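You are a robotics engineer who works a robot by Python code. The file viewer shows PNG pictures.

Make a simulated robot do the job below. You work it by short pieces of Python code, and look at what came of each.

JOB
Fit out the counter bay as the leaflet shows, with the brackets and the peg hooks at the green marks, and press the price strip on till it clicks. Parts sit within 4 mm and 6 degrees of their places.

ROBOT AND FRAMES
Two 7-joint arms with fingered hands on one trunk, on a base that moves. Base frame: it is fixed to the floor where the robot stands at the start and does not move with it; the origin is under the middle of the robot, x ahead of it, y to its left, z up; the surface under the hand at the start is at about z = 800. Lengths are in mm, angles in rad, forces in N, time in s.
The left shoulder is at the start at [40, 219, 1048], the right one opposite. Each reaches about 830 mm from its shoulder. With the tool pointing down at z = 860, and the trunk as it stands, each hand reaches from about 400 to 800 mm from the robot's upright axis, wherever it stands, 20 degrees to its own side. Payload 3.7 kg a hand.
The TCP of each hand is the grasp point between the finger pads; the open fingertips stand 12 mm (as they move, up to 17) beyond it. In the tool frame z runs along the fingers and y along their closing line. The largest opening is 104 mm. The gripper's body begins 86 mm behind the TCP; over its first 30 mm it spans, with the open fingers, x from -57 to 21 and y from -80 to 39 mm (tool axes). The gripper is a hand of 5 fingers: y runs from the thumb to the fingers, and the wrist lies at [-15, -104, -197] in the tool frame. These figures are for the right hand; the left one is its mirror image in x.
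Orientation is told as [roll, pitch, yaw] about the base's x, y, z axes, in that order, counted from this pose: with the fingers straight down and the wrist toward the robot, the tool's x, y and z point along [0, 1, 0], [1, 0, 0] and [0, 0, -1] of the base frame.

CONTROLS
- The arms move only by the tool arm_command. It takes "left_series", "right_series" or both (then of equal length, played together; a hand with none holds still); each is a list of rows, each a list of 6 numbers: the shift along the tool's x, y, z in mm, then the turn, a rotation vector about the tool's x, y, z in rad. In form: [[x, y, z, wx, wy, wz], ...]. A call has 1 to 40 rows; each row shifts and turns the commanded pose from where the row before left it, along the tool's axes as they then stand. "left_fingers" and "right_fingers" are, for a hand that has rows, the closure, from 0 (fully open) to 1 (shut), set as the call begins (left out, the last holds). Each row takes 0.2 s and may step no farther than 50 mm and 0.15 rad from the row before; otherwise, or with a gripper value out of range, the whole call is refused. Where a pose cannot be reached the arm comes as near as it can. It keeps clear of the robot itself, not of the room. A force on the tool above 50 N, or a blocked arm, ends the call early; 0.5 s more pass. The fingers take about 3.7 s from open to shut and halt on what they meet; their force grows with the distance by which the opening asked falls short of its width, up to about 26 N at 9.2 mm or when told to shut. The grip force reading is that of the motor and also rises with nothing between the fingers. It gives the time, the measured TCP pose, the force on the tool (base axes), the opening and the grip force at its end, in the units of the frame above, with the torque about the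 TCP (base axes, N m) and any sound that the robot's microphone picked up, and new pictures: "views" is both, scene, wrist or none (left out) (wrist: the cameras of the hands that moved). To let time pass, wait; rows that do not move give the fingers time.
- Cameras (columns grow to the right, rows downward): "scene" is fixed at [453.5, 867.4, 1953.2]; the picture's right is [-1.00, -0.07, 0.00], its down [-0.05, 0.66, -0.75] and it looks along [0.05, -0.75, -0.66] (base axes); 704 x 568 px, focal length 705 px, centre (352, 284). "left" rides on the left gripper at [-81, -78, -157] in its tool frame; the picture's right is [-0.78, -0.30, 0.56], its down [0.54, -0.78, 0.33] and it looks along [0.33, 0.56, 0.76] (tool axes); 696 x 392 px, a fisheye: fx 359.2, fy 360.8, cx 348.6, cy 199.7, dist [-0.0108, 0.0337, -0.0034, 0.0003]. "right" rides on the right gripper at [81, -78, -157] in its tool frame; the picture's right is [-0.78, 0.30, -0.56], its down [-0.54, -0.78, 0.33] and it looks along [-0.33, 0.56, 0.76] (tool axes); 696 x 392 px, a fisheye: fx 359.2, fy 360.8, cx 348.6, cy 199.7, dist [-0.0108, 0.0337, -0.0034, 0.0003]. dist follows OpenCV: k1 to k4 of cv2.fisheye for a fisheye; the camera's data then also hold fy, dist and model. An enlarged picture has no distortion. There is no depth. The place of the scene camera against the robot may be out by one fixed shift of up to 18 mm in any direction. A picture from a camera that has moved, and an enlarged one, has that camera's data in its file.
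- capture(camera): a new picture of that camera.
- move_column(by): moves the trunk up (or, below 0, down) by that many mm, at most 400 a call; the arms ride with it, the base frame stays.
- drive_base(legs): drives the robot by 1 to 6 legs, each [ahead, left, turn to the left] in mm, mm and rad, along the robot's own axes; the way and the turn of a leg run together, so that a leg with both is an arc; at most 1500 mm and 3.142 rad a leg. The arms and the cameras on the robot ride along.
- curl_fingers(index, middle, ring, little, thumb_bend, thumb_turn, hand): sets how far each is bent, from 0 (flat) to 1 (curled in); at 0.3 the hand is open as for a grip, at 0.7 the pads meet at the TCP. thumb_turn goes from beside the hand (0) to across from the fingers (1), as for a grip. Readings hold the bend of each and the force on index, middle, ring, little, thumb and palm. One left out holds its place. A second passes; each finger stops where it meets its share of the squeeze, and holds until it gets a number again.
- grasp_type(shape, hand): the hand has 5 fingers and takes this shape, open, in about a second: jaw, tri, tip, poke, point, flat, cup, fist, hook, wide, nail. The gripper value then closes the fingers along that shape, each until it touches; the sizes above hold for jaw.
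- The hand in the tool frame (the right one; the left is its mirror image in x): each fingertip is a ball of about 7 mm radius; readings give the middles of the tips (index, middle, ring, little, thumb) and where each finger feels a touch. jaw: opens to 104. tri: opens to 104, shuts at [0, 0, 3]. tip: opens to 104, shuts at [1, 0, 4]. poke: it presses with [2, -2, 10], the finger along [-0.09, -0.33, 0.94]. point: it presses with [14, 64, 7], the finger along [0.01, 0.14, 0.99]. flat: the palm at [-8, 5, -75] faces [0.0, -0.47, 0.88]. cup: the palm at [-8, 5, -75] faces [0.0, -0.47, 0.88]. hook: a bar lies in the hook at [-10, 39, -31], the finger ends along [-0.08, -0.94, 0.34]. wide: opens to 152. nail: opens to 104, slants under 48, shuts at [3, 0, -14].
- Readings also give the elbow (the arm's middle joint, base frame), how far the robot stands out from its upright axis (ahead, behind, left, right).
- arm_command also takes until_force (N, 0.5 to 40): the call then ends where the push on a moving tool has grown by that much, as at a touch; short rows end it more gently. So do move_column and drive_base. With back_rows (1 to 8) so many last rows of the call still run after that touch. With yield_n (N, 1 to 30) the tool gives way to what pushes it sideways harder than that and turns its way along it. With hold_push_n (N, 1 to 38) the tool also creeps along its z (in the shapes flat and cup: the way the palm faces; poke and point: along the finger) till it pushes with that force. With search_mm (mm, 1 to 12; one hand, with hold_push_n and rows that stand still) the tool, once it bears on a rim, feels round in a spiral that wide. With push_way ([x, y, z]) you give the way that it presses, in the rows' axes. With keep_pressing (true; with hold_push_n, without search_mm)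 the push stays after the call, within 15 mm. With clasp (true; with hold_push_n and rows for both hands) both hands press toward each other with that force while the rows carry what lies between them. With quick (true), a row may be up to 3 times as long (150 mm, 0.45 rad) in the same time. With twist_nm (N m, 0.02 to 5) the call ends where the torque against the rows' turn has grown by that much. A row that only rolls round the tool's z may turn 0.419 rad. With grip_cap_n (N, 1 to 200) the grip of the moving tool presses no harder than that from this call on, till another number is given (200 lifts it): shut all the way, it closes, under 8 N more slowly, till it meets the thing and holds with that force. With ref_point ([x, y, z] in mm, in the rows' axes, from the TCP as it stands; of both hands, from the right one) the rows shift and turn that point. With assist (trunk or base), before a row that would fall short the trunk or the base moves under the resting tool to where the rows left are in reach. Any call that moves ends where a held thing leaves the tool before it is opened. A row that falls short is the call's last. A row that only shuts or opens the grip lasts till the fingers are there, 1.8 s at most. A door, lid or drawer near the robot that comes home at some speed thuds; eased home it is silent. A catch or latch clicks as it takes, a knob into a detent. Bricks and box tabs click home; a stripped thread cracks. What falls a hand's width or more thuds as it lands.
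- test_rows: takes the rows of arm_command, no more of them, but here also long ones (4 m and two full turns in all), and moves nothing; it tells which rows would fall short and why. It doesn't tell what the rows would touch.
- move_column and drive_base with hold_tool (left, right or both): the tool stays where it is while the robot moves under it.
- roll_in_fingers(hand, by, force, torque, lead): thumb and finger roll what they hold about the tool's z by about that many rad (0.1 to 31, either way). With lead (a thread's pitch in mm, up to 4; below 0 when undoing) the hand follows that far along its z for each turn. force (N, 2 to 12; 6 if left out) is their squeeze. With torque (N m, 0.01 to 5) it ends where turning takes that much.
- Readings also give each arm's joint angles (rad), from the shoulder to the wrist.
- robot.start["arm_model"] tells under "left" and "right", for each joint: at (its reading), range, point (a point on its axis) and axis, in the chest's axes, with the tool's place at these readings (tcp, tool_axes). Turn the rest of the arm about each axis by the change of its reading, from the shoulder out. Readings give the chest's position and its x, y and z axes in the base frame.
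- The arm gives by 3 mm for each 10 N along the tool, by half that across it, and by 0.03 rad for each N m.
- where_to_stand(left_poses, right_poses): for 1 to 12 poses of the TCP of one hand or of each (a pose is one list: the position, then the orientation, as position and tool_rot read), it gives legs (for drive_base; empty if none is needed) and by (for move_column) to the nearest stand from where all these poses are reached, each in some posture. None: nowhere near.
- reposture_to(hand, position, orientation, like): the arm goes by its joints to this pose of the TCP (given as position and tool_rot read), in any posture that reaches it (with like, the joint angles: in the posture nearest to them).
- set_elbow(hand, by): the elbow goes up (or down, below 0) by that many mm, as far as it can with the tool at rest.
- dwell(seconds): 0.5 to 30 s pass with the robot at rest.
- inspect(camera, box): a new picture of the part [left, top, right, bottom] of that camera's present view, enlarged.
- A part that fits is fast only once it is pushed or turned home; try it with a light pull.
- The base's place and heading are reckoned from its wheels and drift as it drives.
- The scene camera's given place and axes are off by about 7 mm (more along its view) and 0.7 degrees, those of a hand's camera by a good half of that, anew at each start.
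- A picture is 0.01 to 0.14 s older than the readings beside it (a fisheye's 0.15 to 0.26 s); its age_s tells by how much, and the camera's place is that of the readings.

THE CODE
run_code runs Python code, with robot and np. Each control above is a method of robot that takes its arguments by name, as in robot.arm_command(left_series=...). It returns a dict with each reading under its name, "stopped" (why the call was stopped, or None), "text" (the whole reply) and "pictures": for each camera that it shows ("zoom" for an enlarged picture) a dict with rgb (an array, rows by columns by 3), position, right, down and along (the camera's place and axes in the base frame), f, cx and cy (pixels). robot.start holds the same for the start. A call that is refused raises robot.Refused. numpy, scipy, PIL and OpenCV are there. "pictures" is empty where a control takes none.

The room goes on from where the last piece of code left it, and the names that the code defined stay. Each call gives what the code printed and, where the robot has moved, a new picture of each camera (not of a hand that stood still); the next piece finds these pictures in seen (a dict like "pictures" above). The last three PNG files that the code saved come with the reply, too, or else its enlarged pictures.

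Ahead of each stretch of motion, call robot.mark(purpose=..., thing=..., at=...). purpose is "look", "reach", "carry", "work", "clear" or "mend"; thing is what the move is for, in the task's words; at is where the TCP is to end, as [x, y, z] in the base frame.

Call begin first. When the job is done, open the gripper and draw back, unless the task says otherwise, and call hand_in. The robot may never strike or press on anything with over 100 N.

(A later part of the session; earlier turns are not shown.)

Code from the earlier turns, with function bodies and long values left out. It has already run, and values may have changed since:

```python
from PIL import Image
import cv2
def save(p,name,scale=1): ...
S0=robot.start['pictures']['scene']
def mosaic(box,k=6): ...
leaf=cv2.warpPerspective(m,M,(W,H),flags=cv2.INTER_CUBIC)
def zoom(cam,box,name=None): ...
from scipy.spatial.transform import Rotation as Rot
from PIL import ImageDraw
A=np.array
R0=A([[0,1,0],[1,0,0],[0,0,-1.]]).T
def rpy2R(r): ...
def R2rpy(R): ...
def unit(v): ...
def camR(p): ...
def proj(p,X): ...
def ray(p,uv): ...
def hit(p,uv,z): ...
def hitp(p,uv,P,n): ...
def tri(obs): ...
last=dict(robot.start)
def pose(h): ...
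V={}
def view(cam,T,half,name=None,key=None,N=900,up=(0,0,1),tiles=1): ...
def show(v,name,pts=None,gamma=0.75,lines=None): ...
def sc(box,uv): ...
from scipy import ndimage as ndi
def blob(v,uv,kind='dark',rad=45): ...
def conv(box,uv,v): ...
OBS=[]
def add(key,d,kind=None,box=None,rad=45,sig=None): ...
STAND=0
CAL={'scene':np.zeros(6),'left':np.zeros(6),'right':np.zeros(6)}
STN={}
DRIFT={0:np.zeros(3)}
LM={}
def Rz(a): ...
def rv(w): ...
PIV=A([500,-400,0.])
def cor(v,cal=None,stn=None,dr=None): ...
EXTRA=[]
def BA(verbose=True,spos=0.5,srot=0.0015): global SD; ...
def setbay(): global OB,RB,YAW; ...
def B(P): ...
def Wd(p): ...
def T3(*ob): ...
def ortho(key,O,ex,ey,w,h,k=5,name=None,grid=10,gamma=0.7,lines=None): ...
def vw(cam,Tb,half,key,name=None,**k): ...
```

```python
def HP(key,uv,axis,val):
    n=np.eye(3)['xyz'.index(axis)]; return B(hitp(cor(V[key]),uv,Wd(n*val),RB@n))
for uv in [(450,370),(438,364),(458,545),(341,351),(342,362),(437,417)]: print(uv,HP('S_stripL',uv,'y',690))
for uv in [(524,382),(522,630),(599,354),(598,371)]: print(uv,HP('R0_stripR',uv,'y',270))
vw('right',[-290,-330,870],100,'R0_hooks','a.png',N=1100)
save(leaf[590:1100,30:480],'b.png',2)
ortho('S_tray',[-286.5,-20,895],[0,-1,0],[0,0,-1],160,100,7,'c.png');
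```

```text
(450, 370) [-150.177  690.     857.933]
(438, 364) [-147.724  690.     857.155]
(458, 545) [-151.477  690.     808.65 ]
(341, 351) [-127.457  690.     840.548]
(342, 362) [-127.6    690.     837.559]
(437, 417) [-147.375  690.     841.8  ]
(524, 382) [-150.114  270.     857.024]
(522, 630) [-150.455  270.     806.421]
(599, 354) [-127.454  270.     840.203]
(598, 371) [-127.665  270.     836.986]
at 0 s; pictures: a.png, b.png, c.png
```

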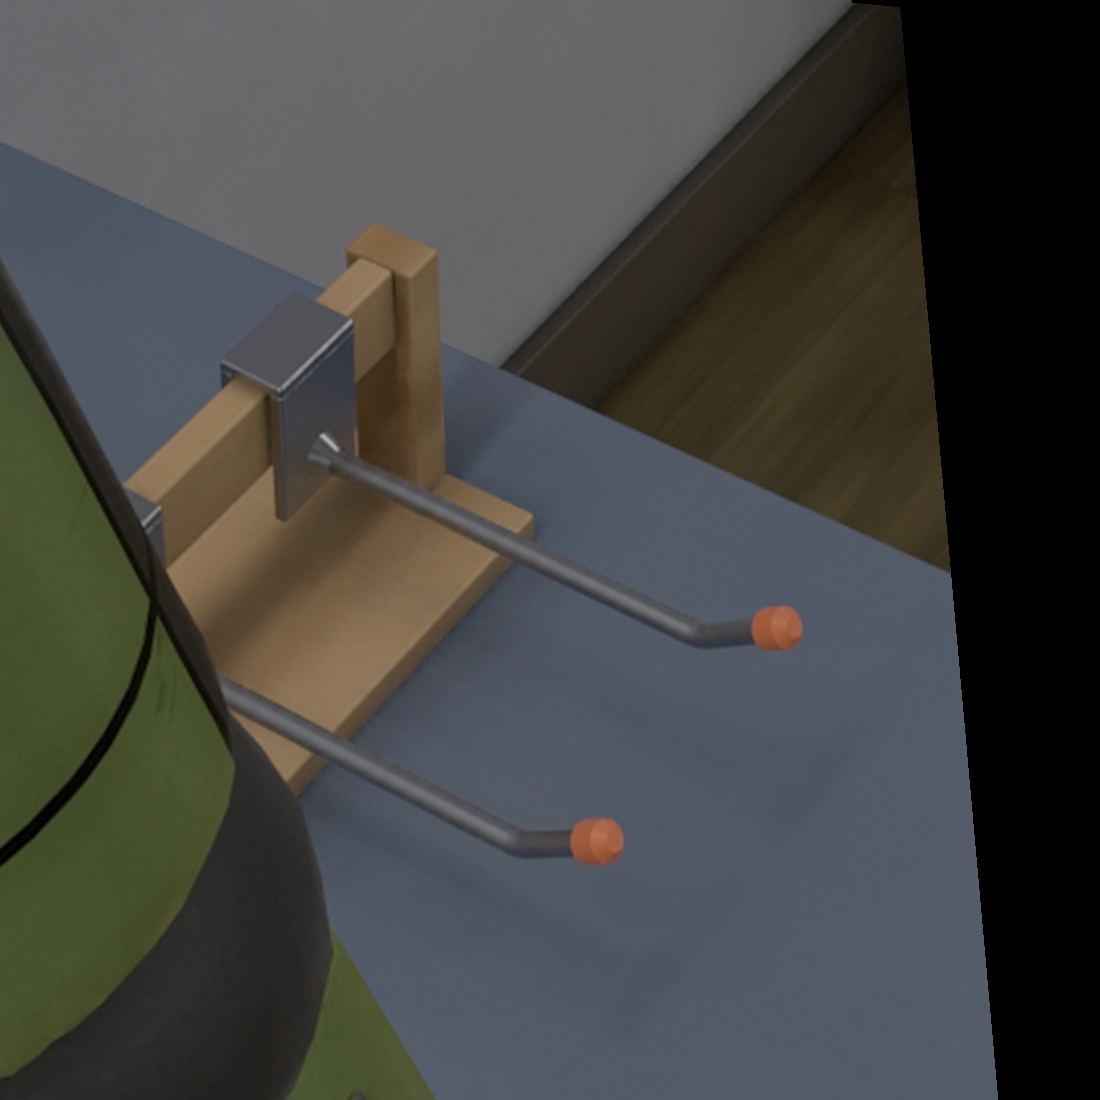

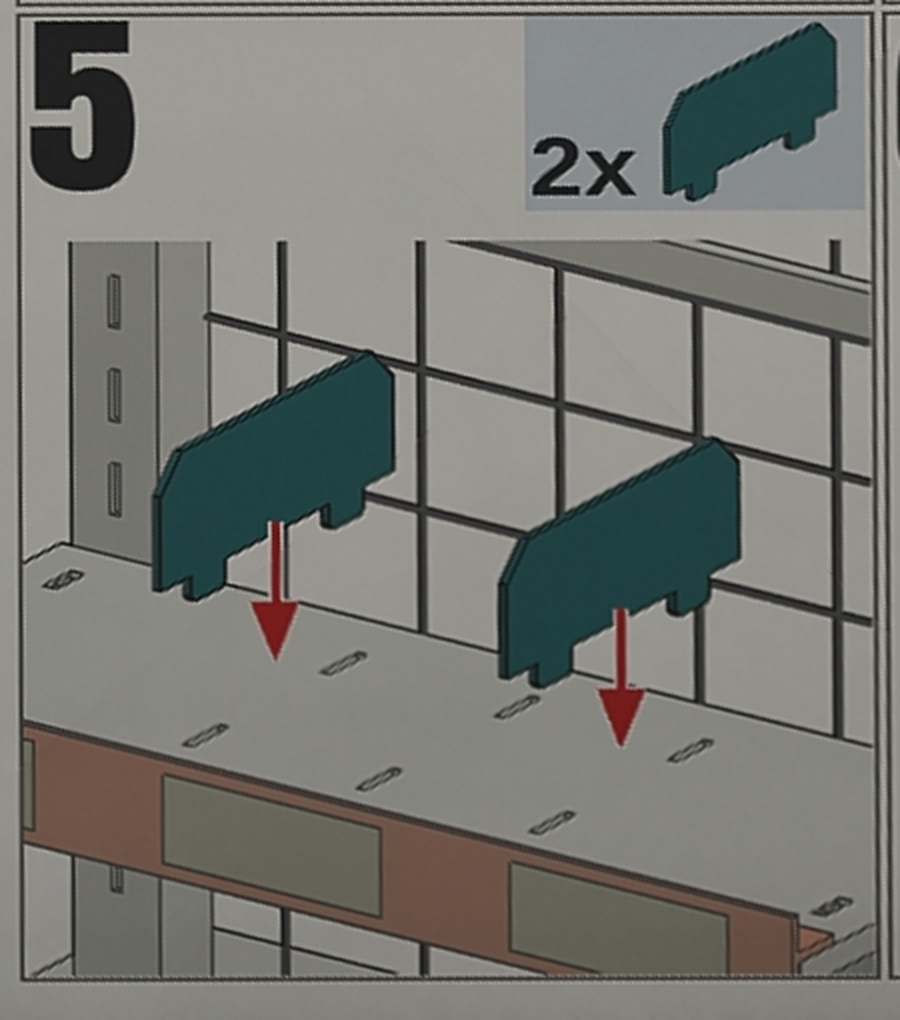

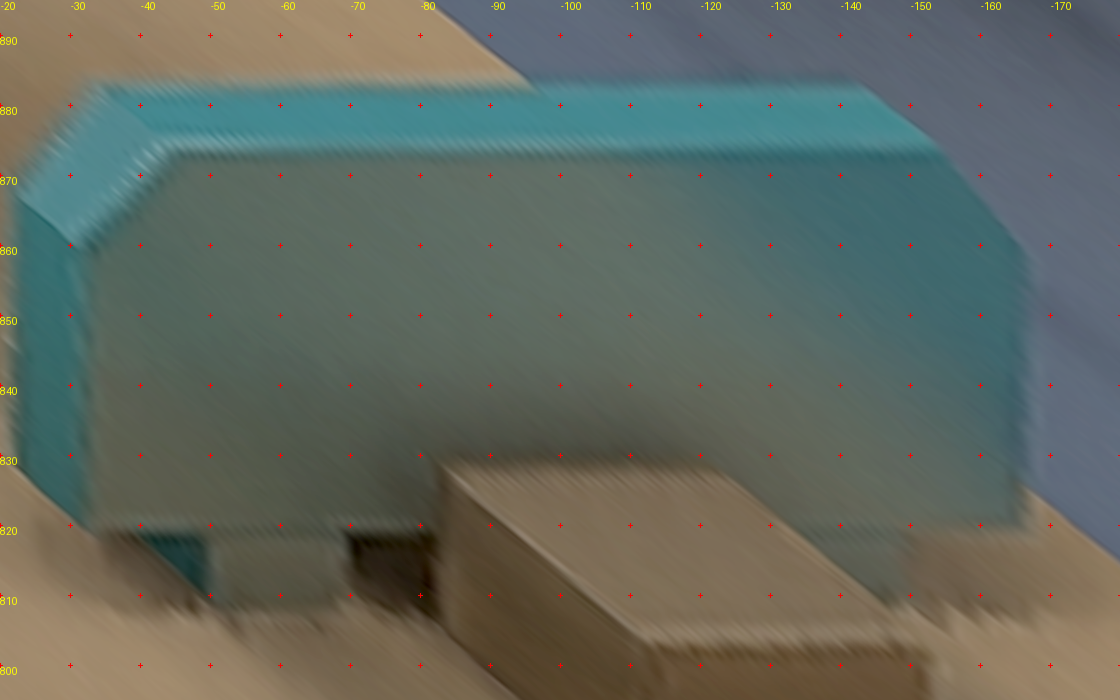

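```python
print('hook2 top corners',T3(('S_hooks',(276,463)),('R0_hooks',(281,392))),T3(('S_hooks',(305,398)),('R0_hooks',(353,320))),T3(('S_hooks',(209,455)),('R0_hooks',(221,362))),T3(('S_hooks',(240,390)),('R0_hooks',(296,292))))
print('rod root',T3(('S_hooks',(310,544)),('R0_hooks',(334,458))),'plate bottom',T3(('S_hooks',(274,612)),('R0_hooks',(286,520))))
AM=robot.start['arm_model']
def fk(h,q,full=False):
    m=AM[h]; R=np.eye(3); t=np.zeros(3); pts=[];ax=[]
    for i in range(7):
        p=A(m['point'][i]);a=unit(m['axis'][i])
        pts.append(R@p+t);ax.append(R@a)
        Q=rv(a*(q[i]-m['at'][i])); t=R@(p-Q@p)+t; R=R@Q
    P=R@A(m['tcp'])+t; Rt=R@A(m['tool_axes']).T
    return (P,Rt,A(pts),A(ax)) if full else (P,Rt)
def ik(h,P,R,q0,n=60):
    rg=A(AM[h]['range']); q=np.clip(A(q0,float),rg[:,0],rg[:,1])
    for it in range(n):
        p,r,pts,ax=fk(h,q,True)
        e=np.concatenate([(P-p)/300,Rot.from_matrix(R@r.T).as_rotvec()])
        if np.linalg.norm(e)<1e-3: break
        J=np.concatenate([np.cross(ax,p-pts)/300,ax],1).T
        for _ in range(2):
            dq=J.T@np.linalg.solve(J@J.T+1e-3*np.eye(6),e)
            bad=((q<=rg[:,0]+1e-6)&(dq<0))|((q>=rg[:,1]-1e-6)&(dq>0))
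            if not bad.any(): break
            J[:,bad]=0
        dq*=min(1,0.4/np.abs(dq).max()); q=np.clip(q+dq,rg[:,0],rg[:,1])
    return q,np.linalg.norm(e)
def margin(h,q): rg=A(AM[h]['range']); return np.minimum(q-rg[:,0],rg[:,1]-q).min()
rng=np.random.default_rng(0)
def sols(h,Pb,Rb,stand,n=25):
    x,y,th,zc=stand; P=Rz(-th)@(A(Pb,float)-[x,y,zc]); R=Rz(-th)@Rb; rg=A(AM[h]['range']); out=[]
    for i in range(n):
        q,e=ik(h,P,R,rng.uniform(rg[:,0],rg[:,1]) if i else last[h+'_joint angles'])
        if e<2e-3: out.append((margin(h,q),q,Rz(th)@fk(h,q,True)[2][3]+[x,y,zc]))
    return sorted(out,key=lambda s:-s[0])
def Rx(a): return rv([a,0,0])
def Ry(a): return rv([0,a,0])
rad=np.radians
st0=(*B([0,-1.9,0])[:2],-YAW,1047)
for h in('right','left'):
  for tilt in (20,45):
    Rp=Rx(rad(tilt))@R0; Ri=Rz(-np.pi/2)@Rp
    for nm,P,R in [('pickN',[-365,110,856],Rp),('pickF',[-285,110,856],Rp),('insL',[-68,190,970],Ri),('insR',[-68,-190,970],Ri)]:
        s=sols(h,P,R,st0,15)
        print(h,tilt,nm,len(s),*(s[0] if s else ''))
```

```text
hook2 top corners (array([-226.953, -328.882,  870.907]), [0.24, 0.24]) (array([-227.367, -351.703,  871.747]), [0.08, 0.08]) (array([-213.147, -328.642,  871.376]), [0.03, 0.03]) (array([-213.833, -351.798,  871.967]), [0.08, 0.08])
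rod root (array([-230.31 , -339.692,  845.278]), [0.53, 0.53]) plate bottom (array([-225.33 , -329.418,  834.529]), [0.13, 0.13])
right 20 pickN 8 0.003076064650390453 [ 0.674  1.661 -0.764  2.51   0.961 -0.979  1.516] [-596.882 -233.861 1069.033]
right 20 pickF 9 0.2924123176446165 [ 1.274  1.47  -1.302  2.221  1.054 -1.001  1.314] [-551.79  -216.007 1038.526]
right 20 insL 9 0.31048242551041505 [ 1.897  0.124 -2.202  0.542 -1.619  1.697 -0.881] [-397.515  137.504 1138.16 ]
right 20 insR 14 0.6406218272008761 [ 1.488  0.279  0.881  0.824 -1.319 -1.367  1.012] [-376.716   60.886 1035.696]
right 45 pickN 13 0.10592676901260933 [-0.242  0.617  0.592  2.407  1.169 -1.351  0.816] [-678.54  -129.423  799.372]
right 45 pickF 13 0.3765147993142013 [ 0.031  0.673  0.398  2.137  1.122 -1.341  0.762] [-608.122 -118.982  805.788]
right 45 insL 5 0.301411046937615 [ 2.021  0.306 -2.264  1.178 -1.889  1.552 -0.208] [-400.892   76.04  1170.   ]
right 45 insR 14 0.5065094352700852 [ 0.914  0.58   0.278  1.343 -0.336 -1.501  1.438] [-431.271  -36.296  903.036]
left 20 pickN 0
left 20 pickF 0
left 20 insL 0
left 20 insR 0
left 45 pickN 0
left 45 pickF 0
left 45 insL 0
left 45 insR 0
at 0 s; pictures: none, as the robot has not moved
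```

```python
from scipy.spatial.transform import Slerp
def toBase(Pb,Rb):
    d=DRIFT.get(STAND,np.zeros(3)); Z=Rz(-d[2]); return Z@(Wd(Pb)-PIV-[d[0],d[1],0])+PIV, Z@RB@Rb
def toBay(P,R):
    d=DRIFT.get(STAND,np.zeros(3)); Z=Rz(d[2]); return B(Z@(P-PIV)+PIV+[d[0],d[1],0]), RB.T@Z@R
def bpose(h): return toBay(*pose(h))
def rows_from(poses):
    out=[]
    for (P0,Ra),(P1,Rb_) in zip(poses[:-1],poses[1:]):
        out.append([float(x) for x in np.concatenate([Ra.T@(A(P1,float)-A(P0,float)),Rot.from_matrix(Ra.T@Rb_).as_rotvec()])])
    return out
def dense(wps,v=45,w=0.13,blend=0.35):
    P=[];Q=[]
    for (P0,Ra),(P1,Rb_) in zip(wps[:-1],wps[1:]):
        P0=A(P0,float);P1=A(P1,float); r=Rot.from_matrix(Ra.T@Rb_).as_rotvec()
        n=max(2,int(40*max(np.linalg.norm(P1-P0)/v,np.linalg.norm(r)/w)))
        t=np.arange(n)/n
        P.append(P0+t[:,None]*(P1-P0)); Q.append((Rot.from_matrix(Ra)*Rot.from_rotvec(t[:,None]*r)).as_quat())
    P=np.concatenate(P+[A(wps[-1][0],float)[None]]);Q=np.concatenate(Q+[Rot.from_matrix(wps[-1][1]).as_quat()[None]])
    for i in range(1,len(Q)):
        if Q[i]@Q[i-1]<0: Q[i]*=-1
    X=np.concatenate([P,Q],1); k=min(int(40*blend),len(X)-2)
    if len(wps)>2 and k>0:
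        Xp=np.concatenate([2*X[0]-X[k:0:-1],X,2*X[-1]-X[-2:-k-2:-1]])
        X=np.stack([np.convolve(Xp[:,j],np.ones(2*k+1)/(2*k+1),'valid') for j in range(7)],1)
    Rr=Rot.from_quat(X[:,3:]); ds=np.maximum(np.linalg.norm(np.diff(X[:,:3],axis=0),axis=1)/v,(Rr[:-1].inv()*Rr[1:]).magnitude()/w)+1e-9
    return np.concatenate([[0],np.cumsum(ds)]),X[:,:3],Rr
def prof(n):
    v=np.minimum(1,np.minimum(np.arange(1,n+1),np.arange(n,0,-1))/2.5); return np.concatenate([[0],np.cumsum(v)])
def nrows(L):
    n=1
    while prof(n)[-1]<L: n+=1
    return n
def path(wps,v=45,w=0.13,blend=0.6,n=None):
    s,P,Rr=dense(wps,v,w,blend); n=n or nrows(s[-1]); t=prof(n); t=np.clip(t/t[-1]*s[-1],0,s[-1]); sl=Slerp(s,Rr)
    return [(A([np.interp(x,s,P[:,j]) for j in range(3)]),sl(x).as_matrix()) for x in t]
def upd(r,hs=('right',),quiet=False):
    last.update({k:v for k,v in r.items() if k!='pictures'})
    if quiet: return r
    known=set(robot.start.keys()); ex={k:v for k,v in r.items() if k not in known}
    print('t',r.get('time_s'),'stopped:',r['stopped'],ex if ex else '')
    Z=RB.T@Rz(DRIFT.get(STAND,np.zeros(3))[2])
    for h in hs:
        P,R=bpose(h); print(' ',h,'P',P.round(1),'F',(Z@A(last[h+'_wrist_force'])).round(1),'T',(Z@A(last[h+'_torque'])).round(2),'w',last[h+'_width'],'g',last[h+'_finger_force'],'ff',last[h+'_finger forces'])
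    return r
def go(h,wps,f=None,v=45,w=0.13,blend=0.6,hold=0,**kw):
    rows=rows_from(path([bpose(h)]+list(wps),v,w,blend))+[[0.]*6]*hold
    a={h+'_series':rows}
    if f is not None: a[h+'_fingers']=f
    r=upd(robot.arm_command(**a,**kw),(h,))
    P,R=bpose(h); print('  rows',len(rows),'err',(P-A(wps[-1][0])).round(1),(Rot.from_matrix(R@wps[-1][1].T).as_rotvec()*1000).round(0))
    return r
def mark(purpose,thing,Pb): robot.mark(purpose=purpose,thing=thing,at=[round(float(x),1) for x in toBase(Pb,R0)[0]])
def test(h,wps):
    r=robot.test_rows(**{h+'_series':rows_from([bpose(h)]+list(wps))}); print(r['text'])
Rp=Rx(rad(30))@R0; Ri=Rz(-np.pi/2)@Rp
gF=A([-284.7,112,859]); gN=A([-364.7,112,859])
test('right',[(gF+[0,-25,65],Rp),(gF,Rp),(gF+[0,0,90],Rp),([-110,-190,974],Ri),([-66,-190,974],Ri),([-100,-190,1040],Ri),(gN+[0,-25,65],Rp),(gN,Rp),(gN+[0,0,90],Rp),([-110,190,974],Ri),([-66,190,974],Ri),([-66,190,960],Ri),([-100,190,1040],Ri)])
```

```text
every row is in reach
right fingertips at the last pose, as now bent (base frame): [[633.0, -338.0, 1042.0], [619.0, -335.0, 1032.0], [603.0, -330.0, 1027.0], [583.0, -321.0, 1036.0], [663.0, -225.0, 1039.0]]
at 0 s; pictures: scene
```

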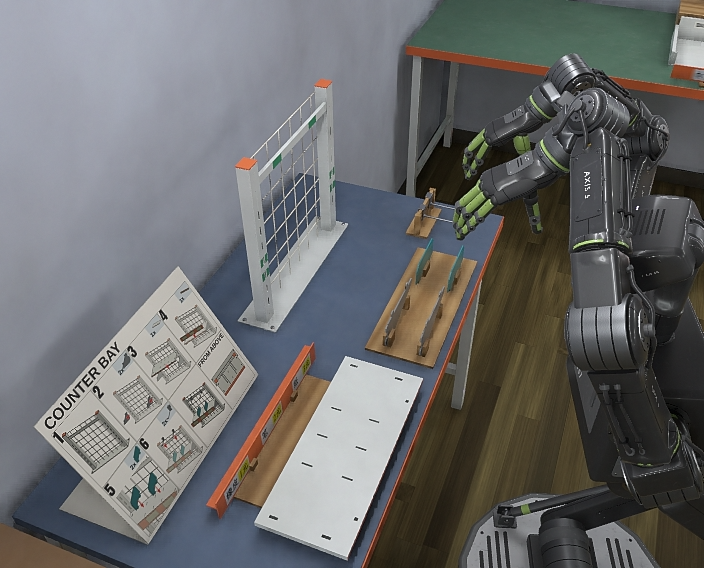

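```python
mark('reach','first bracket',gF)
go('right',[(gF+[0,-20,55],Rp)],f=0.55)
print(last['text'])
```

```text
t 3.1 stopped: None {"right joints allow a turn about the tool's z of": [2.269, -0.349]}
  right P [-283.7   93.1  917.1] F [ 0.7 -0.6 -0.1] T [-0.01  0.03 -0.02] w 47.1 g 0.0 ff [0.0, 0.0, 0.1, 0.0, 0.0, 0.0]
  rows 10 err [1.  1.1 3.1] [ 4. -1.  0.]
time_s: 3.1
left_position: [291.7, -39.8, 1298.1]
left_tool_rot: [0.001, 0.0, 0.002]
left_wrist_force: [-0.5, 0.6, 0.6]
left_torque: [0.04, 0.02, 0.02]
left_width: 103.3
left_finger_force: 0.0
left_shape: jaw
left_bend: [0.3, 0.3, 0.3, 0.3, 0.3, 0.97]
left_finger forces: [0.0, 0.1, 0.0, 0.1, 0.0, 0.0]
left_fingertips: [[-6.1, 58.2, 3.2], [10.9, 59.3, 3.8], [27.6, 60.3, -0.1], [43.4, 57.0, -19.9], [0.0, -58.7, 2.0]]
left_joint angles: [2.651, 0.066, -1.279, 1.176, 1.881, -2.011, 1.246]
left_elbow: [185.2, 222.3, 1330.1]
right_position: [439.7, -318.6, 917.1]
right_tool_rot: [0.528, -0.001, -0.305]
right_wrist_force: [0.5, -0.8, -0.1]
right_torque: [0.0, 0.03, -0.02]
right_width: 47.1
right_finger_force: 0.0
right_shape: jaw
right_bend: [0.52, 0.52, 0.52, 0.52, 0.52, 1.0]
right_finger forces: [0.0, 0.0, 0.1, 0.0, 0.0, 0.0]
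right_fingertips: [[5.9, 30.9, 3.3], [-11.0, 30.0, 3.2], [-26.6, 31.4, 0.0], [-41.0, 32.9, -12.2], [-0.3, -32.2, 2.9]]
right_joint angles: [0.541, 1.616, -0.438, 2.175, 1.375, -0.869, 1.166]
right_elbow: [50.7, -535.2, 1061.8]
right joints allow a turn about the tool's z of: [2.269, -0.349]
trunk travel left (down, up): [-285.0, 187.0]
robot x, y, heading: [-2.6, -1.5, 0.005]
stands out: [498.0, 406.0, 291.0, 605.0]
chest position: [-0.4, -1.8, 1045.8]
chest axes: [[1.0, 0.0, -0.0001], [0.0, 1.0, 0.0021], [0.0001, -0.0021, 1.0]]
at 3 s; pictures: scene, right
```

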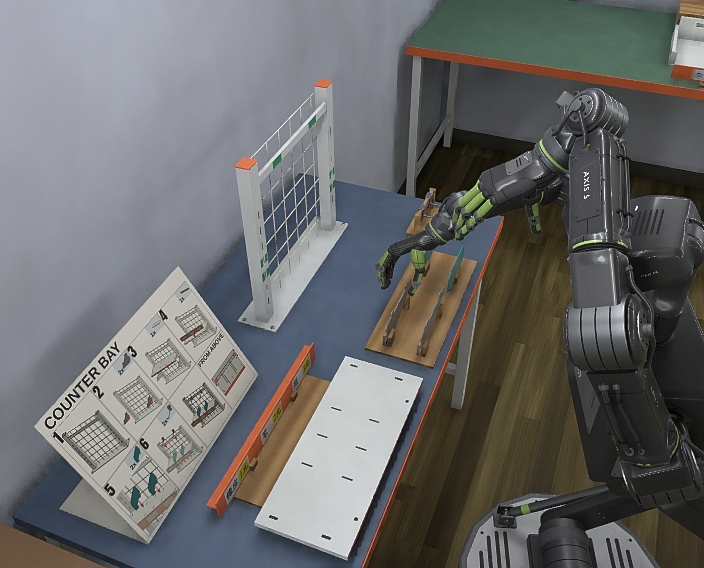

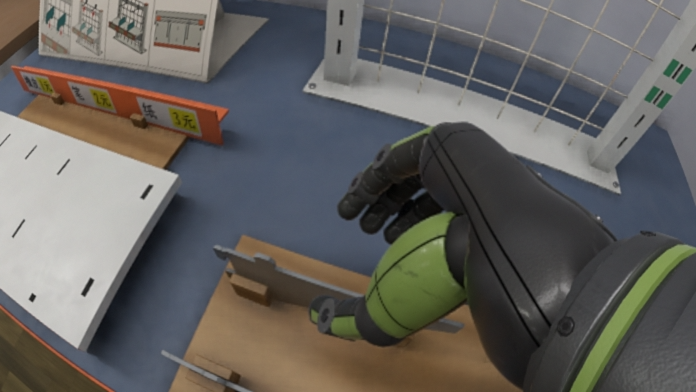

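```python
SIZE={'h':(17,7.5),'d':(22,4.5),'p':(7.5,7.5)}
def auto(cam,st,names=None,tol=7,verbose=True):
    p=robot.capture(camera=cam)['pictures'][cam]; got=[]
    for n in names or [n for n in LM if n[0] in 'ghdp' and n not in GONE]:
        Pb=B(LM[n]); u=proj(p,toBase(Pb,R0)[0])
        if not(12<u[0]<p['rgb'].shape[1]-12 and 12<u[1]<p['rgb'].shape[0]-12): continue
        key=st+'_'+n; v=vw(cam,Pb,40,key,N=500)
        k=8
        if n[0]=='g': ex,ey=A([0,-1.,0]),A([0,0,-1.]); w,hh=(64,44) if n[1]=='B' else (30,40); area=880 if n[1]=='B' else 231
        else: ex,ey=A([1.,0,0]),A([0,-1.,0]); w,hh=((20,24) if n[0]=='p' else (40,26)); area=AREA[n[0]]
        O=Pb-ex*w/2-ey*hh/2
        c=ortho(key,O,ex,ey,w,hh,k,None,0,1).astype(float)
        if n[0]=='g':
            g2=c[...,1]-c[...,0]; g=g2/(c.mean(2)+10); ok=(g>0.3)&(c[...,2]>c[...,0])&(c[...,1]>c[...,2])
            if ok.sum()<100: continue
            m=(g2>0.5*np.percentile(g2[ok],60))&(c[...,1]>c[...,2])
        else:
            g=c.mean(2); bg=np.percentile(g,70); m=g<(bg+min(np.percentile(g,6),0.6*bg))/2
        m=ndi.binary_fill_holes(m); lab,nn=ndi.label(m); best=None
        for i in range(1,nn+1):
            yy,xx=np.nonzero(lab==i); a=len(xx)/k/k
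            if abs(a/area-1)>(0.1 if n[0]=='g' else 0.22): continue
            cc=O+ex*(xx.mean()+.5)/k+ey*(yy.mean()+.5)/k; d=np.linalg.norm(cc-Pb)
            if d<tol and(best is None or d<best[0]): best=(d,cc,a)
        if best:
            OBS[:]=[o for o in OBS if not(o[0]==n and o[1]==key)]
            OBS.append((n,key,proj(cor(v),Wd(best[1])),max(0.9,v['f']*0.0004))); got.append(n)
            if verbose: print(n,(best[1]-Pb).round(2),round(best[2]),end='; ')
        v.pop('rgb')
    print(); return got
GONE=set(); AREA={'h':125,'d':100,'p':56}
auto('right','R1',tol=9)
vw('right',[-285,150,860],70,'R1_br','a.png',N=1000)
vw('right',[-365,170,860],50,'R1_brN','b.png',N=800)
vw('scene',[-285,100,900],110,'S1_hand','c.png',N=1000);
```

```text
d2B [1.5  3.61 0.  ] 85; d3B [1.51 2.93 0.  ] 85; d3F [0.61 2.93 0.  ] 85; gR1a [ 0.   -0.62  3.12] 231; gR1b [ 0.   -0.6   3.13] 232; gR2a [ 0.   -0.64  3.15] 232; gR2b [ 0.   -0.66  3.21] 233; pR [0.06 2.25 0.  ] 48;
at 3 s; pictures: a.png, b.png, c.png
```

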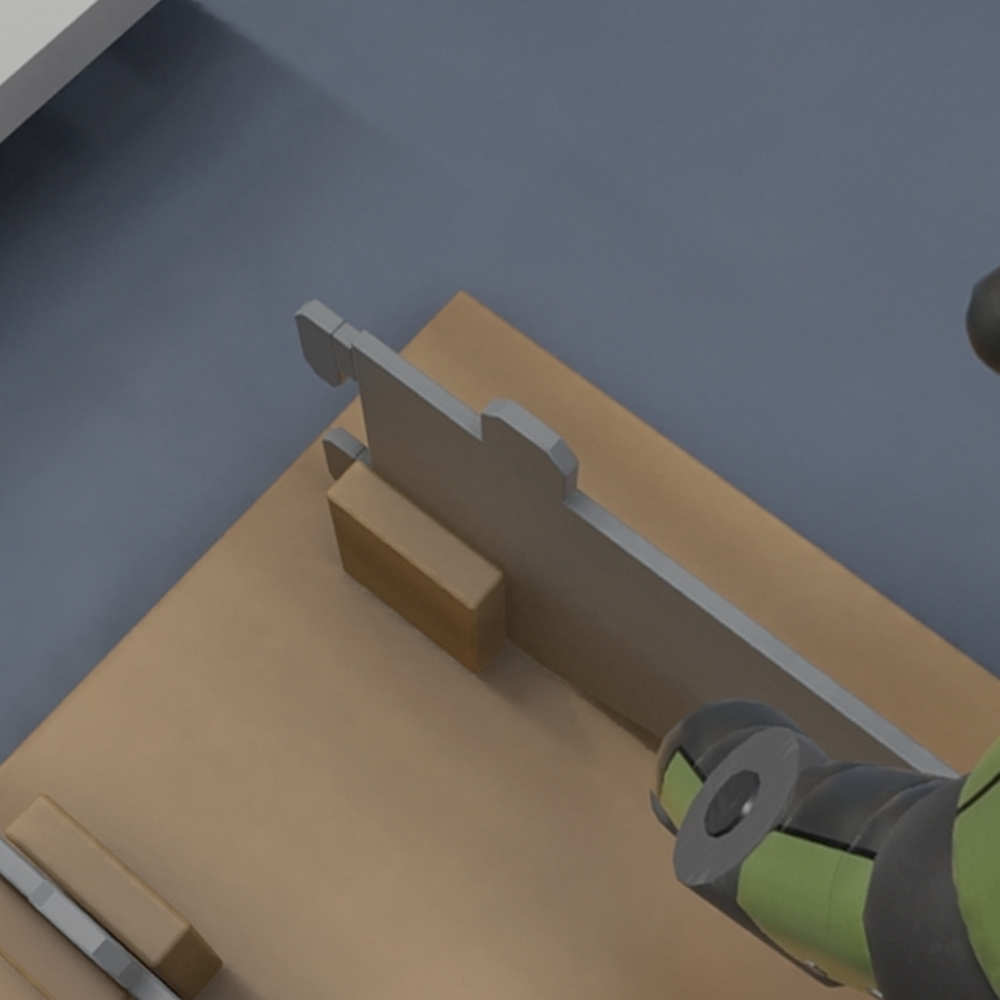

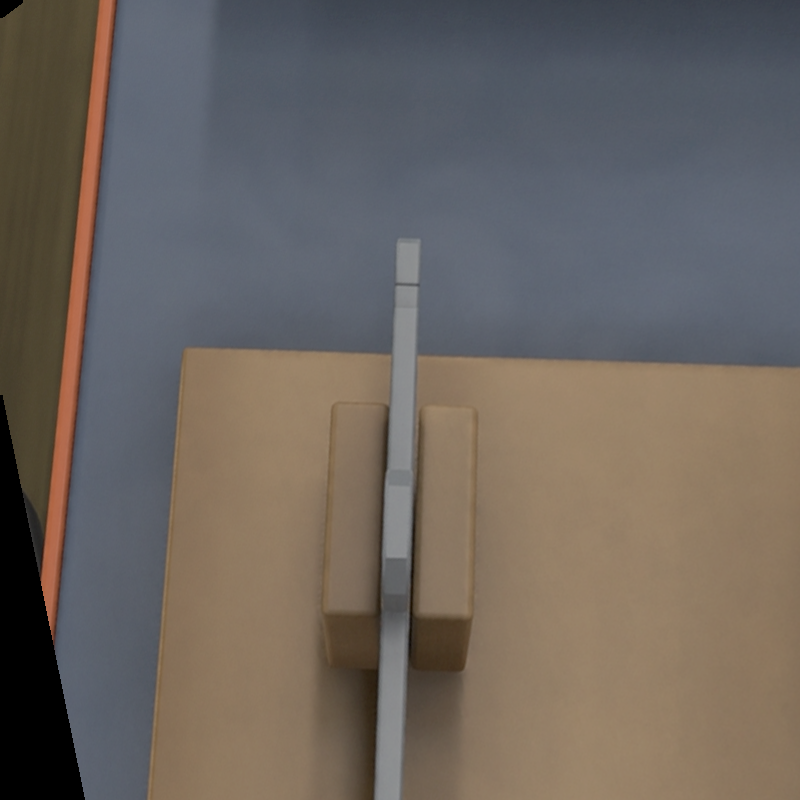

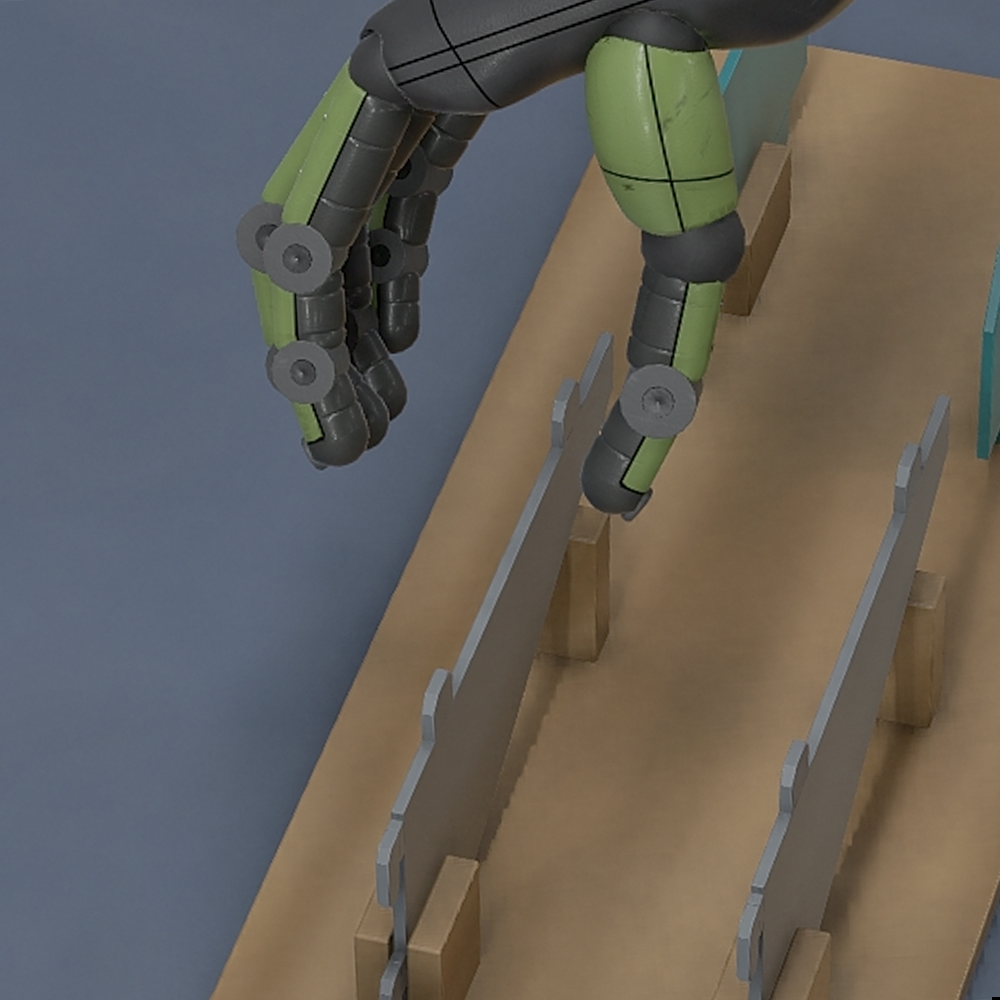

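```python
AREA.update(h=112,d=86,p=49)
auto('right','R1',tol=9)
add('R1_br',dict(tLB=(462,291)),sig=4); add('R1_brN',dict(tLF=(183,349)),sig=4)
BA(); setbay(); print(OB,YAW,B(LM['gL1a']),B(LM['tLB']))
P,R=bpose('right'); vw('right',P,55,'R1_tips','a.png',N=900)
tips=[P+R@A(t) for t in last['right_fingertips']]
show(cor(V['R1_tips']),'a.png',Wd(tips)); show(cor(V['S1_hand']),'b.png',Wd(tips))
```

```text
d2B [1.5  3.61 0.  ] 85; d3B [1.51 2.93 0.  ] 85; d3F [0.61 2.93 0.  ] 85; gR1a [ 0.   -0.62  3.12] 231; gR1b [ 0.   -0.6   3.13] 232; gR2a [ 0.   -0.64  3.14] 230; gR2b [ 0.   -0.66  3.21] 233; hRB [1.56 1.81 0.  ] 93; hRF [0.46 1.78 0.  ] 94; pR [0.06 2.25 0.  ] 48; 
cost 8.919772336207853
scene [ 0.23  -7.011  1.136] [-1.745 -6.67   3.706] sd [4.211 1.879 2.457] [0.971 1.538 2.83 ]
left [-2.925  0.931  0.523] [-1.51  -2.91   1.996] sd [1.657 2.112 1.741] [2.282 1.668 3.015]
right [-1.838 -1.096 -1.551] [-3.837  9.001  0.468] sd [1.595 1.993 1.662] [1.758 1.257 2.846]
L0 [ 0.026 -0.073 -0.014] [-0.177 -0.094 -0.123]
R0 [-0.299  0.112  0.465] [ 0.199 -0.489 -0.127]
R1 [ 0.269 -0.027 -0.449] [0.293 0.087 0.213]
drift 0 [0. 0.] 0.0
L0_bay rms 0.13 max 0.30 sFR | L0_shelf rms 0.34 max 0.95 cLF | L0_tray rms 0.73 max 0.78 tLB | R0_bar rms 0.14 max 0.16 gB2 | R0_postL rms 0.15 max 0.23 gL1a | R0_shelf rms 0.32 max 1.07 cLB | R0_tray rms 0.80 max 1.05 tLB | R1_br rms 0.72 max 0.72 tLB | R1_brN rms 2.49 max 2.49 tLF | R1_d2B rms 0.12 max 0.12 d2B | R1_d3B rms 0.21 max 0.21 d3B | R1_d3F rms 0.04 max 0.04 d3F | R1_gR1a rms 0.06 max 0.06 gR1a | R1_gR1b rms 0.04 max 0.04 gR1b | R1_gR2a rms 0.03 max 0.03 gR2a | R1_gR2b rms 0.27 max 0.27 gR2b | R1_hRB rms 0.14 max 0.14 hRB | R1_hRF rms 0.04 max 0.04 hRF | R1_pR rms 0.26 max 0.26 pR | S_bay rms 0.18 max 0.42 sFL | S_shelf rms 0.42 max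 1.17 cLB | S_tray rms 0.62 max 0.97 tLB | 
[ 681.369 -495.398    0.   ] -0.3059218671237609 [ -0.018 200.171 981.397] [-240.01   199.39   807.862]
at 3 s; pictures: a.png, b.png
```

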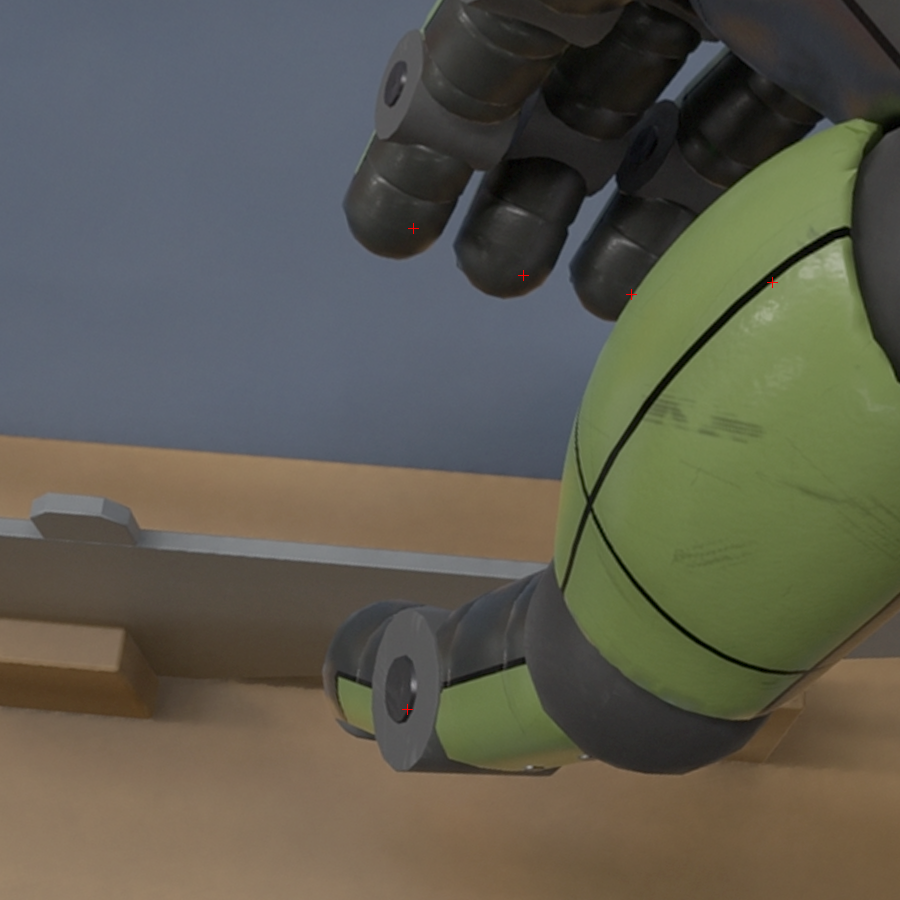

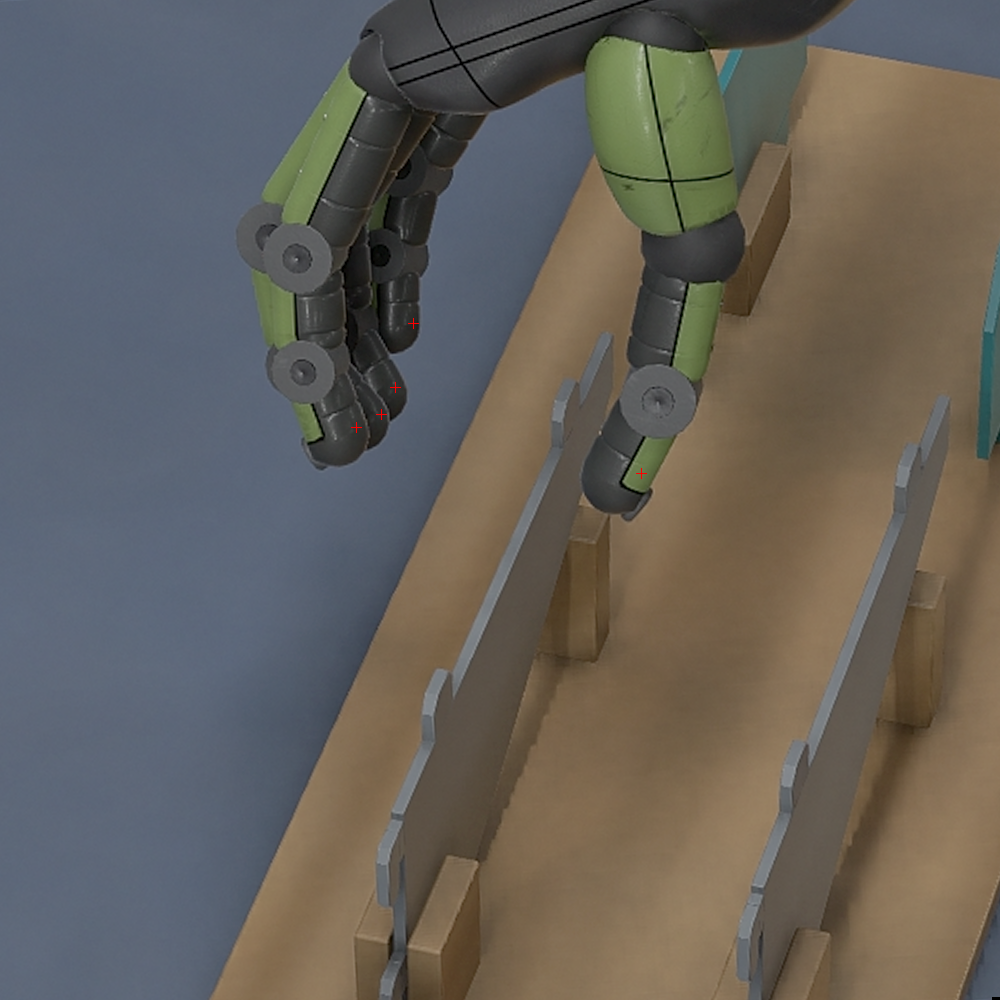

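```python
TIPS=[]
def addtips(h,key,d,sig=0.8):
    P,R=pose(h)
    for i,uv in d.items(): TIPS.append((key,P+R@A(last[h+'_fingertips'][i]),A(uv,float),STAND,sig))
def tipres(cal,stn,dr,lm):
    r=[]
    for key,X,uv,sd,sig in TIPS:
        v=V[key]
        if v['cam']=='scene':
            d=dr.get(sd,np.zeros(3)); X=Rz(d[2])@(X-PIV)+PIV+[d[0],d[1],0]; c=cor(v,cal,stn,dr)
        else: c=cor(v,cal,{},{-1:0})
        r.append((proj(c,X)-uv)*np.linalg.norm(X-c['position'])/c['f']/sig)
    return np.concatenate(r)
addtips('right','R1_tips',{0:(399,204),1:(508,243),2:(621,269),4:(393,670)})
addtips('right','S1_hand',{0:(336,436),1:(359,419),2:(380,391),3:(397,328),4:(613,482)})
EXTRA[1:]=[tipres]
def setbay():
    global YAW,RB,OB
    gl=(LM['gL1a']+LM['gL1b']+LM['gL2a']+LM['gL2b'])/4; gr=(LM['gR1a']+LM['gR1b']+LM['gR2a']+LM['gR2b'])/4
    d=gl-gr; YAW=np.arctan2(d[1],d[0])-np.pi/2; RB=Rz(YAW); OB=(gl+gr)/2; OB[2]-=960
BA(False); setbay(); print(OB,YAW,B(LM['gL1a']),B(LM['tLB']))
for h in CAL: print(h,CAL[h][:3],CAL[h][3:]*1000,SD[0][h][:3])
print(STN); print(tipres(CAL,STN,DRIFT,LM).round(1))
print(bpose('right'))
print('heel far',T3(('S_tray',(400,845)),('L0_tray',(132,724)),('R0_tray',(133,497)),('R1_br',(358,338))))
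print('heel near',T3(('S_tray',(633,885)),('L0_tray',(282,914)),('R0_tray',(151,724)),('R1_brN',(406,307))))
print([HP('R1_brN',uv,'z',876) for uv in [(394.5,307),(418,307),(375,790),(402,790)]])
ortho('R1_br',[-286.2,195,895],[0,-1,0],[0,0,-1],70,80,12,'a.png',5);
```

```text
[ 677.136 -496.176    2.   ] -0.3048351514462233 [ -0.016 200.188 979.989] [-240.162  199.43   806.622]
scene [-5.005 -8.018  2.249] [-1.555 -6.14   4.808] [3.505 1.369 2.135]
left [-4.236 -3.125 -0.654] [-0.517 -2.695  0.984] [1.046 1.247 1.158]
right [-3.457 -5.268 -2.967] [-2.95   9.096 -0.361] [0.709 0.574 0.745]
{'L0': array([-0.077, -0.097,  0.018, -0.   , -0.   , -0.   ]), 'R0': array([-0.263,  0.281,  0.256,  0.   , -0.   ,  0.   ]), 'R1': array([ 0.338, -0.217, -0.202,  0.   , -0.   ,  0.   ])}
[ 0.4 -0.3  0.3  1.1 -0.6 -0.1  0.1  0.4  0.1 -0.9  0.5  0.3 -1.3  0.6 -1.   0.3  2.  -0.7]
(array([-279.786,   98.126,  915.1  ]), array([[-0.   ,  1.   ,  0.001],
       [ 0.864, -0.   ,  0.504],
       [ 0.504,  0.001, -0.864]]))
heel far (array([-284.379,  177.862,  876.643]), [0.42, 0.34, 0.44, 0.36])
heel near (array([-364.437,  177.956,  877.055]), [0.22, 0.38, 0.34, 0.22])
[array([-365.997,  178.238,  876.   ]), array([-363.222,  178.338,  876.   ]), array([-366.09 ,  121.463,  876.   ]), array([-363.171,  121.566,  876.   ])]
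at 3 s; pictures: a.png
```

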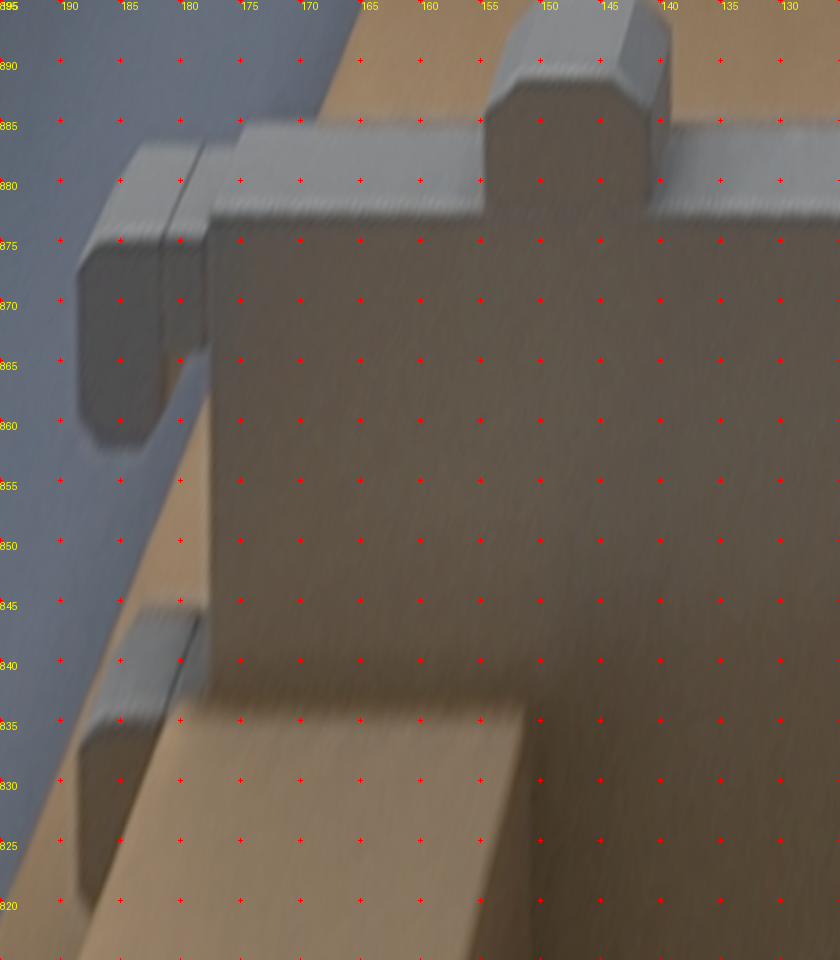

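```python
gF=A([-284.6,112,859]); gN=A([-364.6,112,859])
mark('reach','first bracket',gF)
go('right',[(gF,Rp)],f=0.75,v=25)
def grip(h,f,n=1,**kw): return upd(robot.arm_command(**{h+'_series':[[0.]*6]*n,h+'_fingers':f},**kw),(h,))
P,R=bpose('right')
if np.linalg.norm(P-gF)<2.5:
    grip('right',1.0); print(last['text'])
```

```text
t 4.4 stopped: None {"right joints allow a turn about the tool's z of": [2.094, -0.349]}
  right P [-284.8  112.2  856.1] F [-1.   0.4 -0.6] T [-0.01  0.04  0.02] w 24.8 g 0.0 ff [0.0, 0.0, 0.1, 0.0, 0.0, 0.1]
  rows 4 err [-0.2  0.2 -2.9] [-6. -2. -1.]
at 4 s; pictures: scene, right
```

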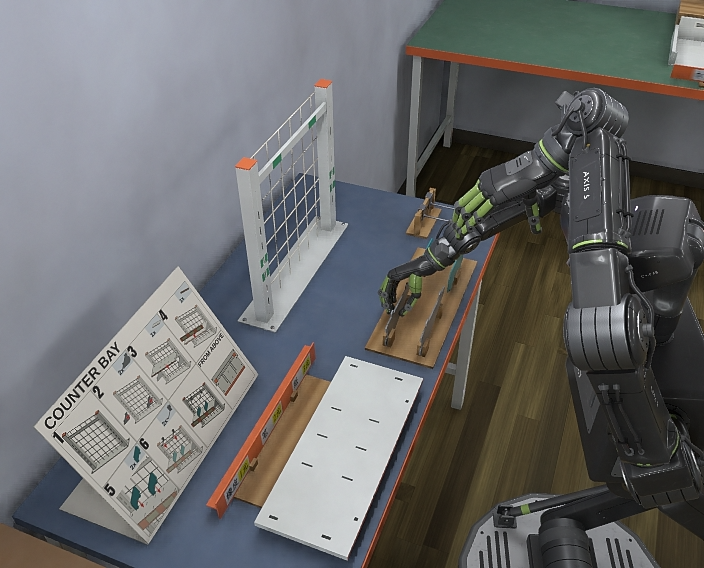

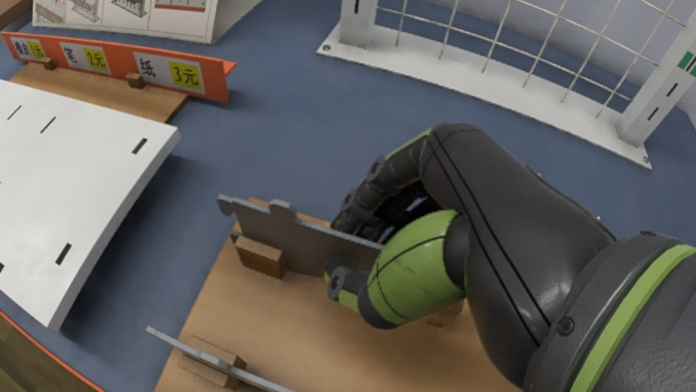

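```python
for k in ['R0_tray','R1_tips','R1_br']:
    v=V[k]; print(k,v['tool'][1].T@(v['position']-v['tool'][0]))
r=robot.capture(camera='right'); print(r.keys()); print(r['text'])
P,R=pose('right'); print(R.T@(r['pictures']['right']['position']-P))
auto('right','R2')
vw('scene',[-285,100,880],110,'S2_hand','c.png',N=1000);
```

```text
R0_tray [  81.536  -78.161 -157.497]
R1_tips [  82.584  -78.034 -156.135]
R1_br [  82.584  -78.034 -156.135]
dict_keys(['stopped', 'text', 'taken', 'pictures'])
taken
[  81.231  -79.716 -157.616]
d3B [-0.23 -3.68  0.  ] 82; hRB [-0.3 -2.5  0. ] 90; hRF [ 0.24 -2.51  0.  ] 90;
at 4 s; pictures: c.png
```

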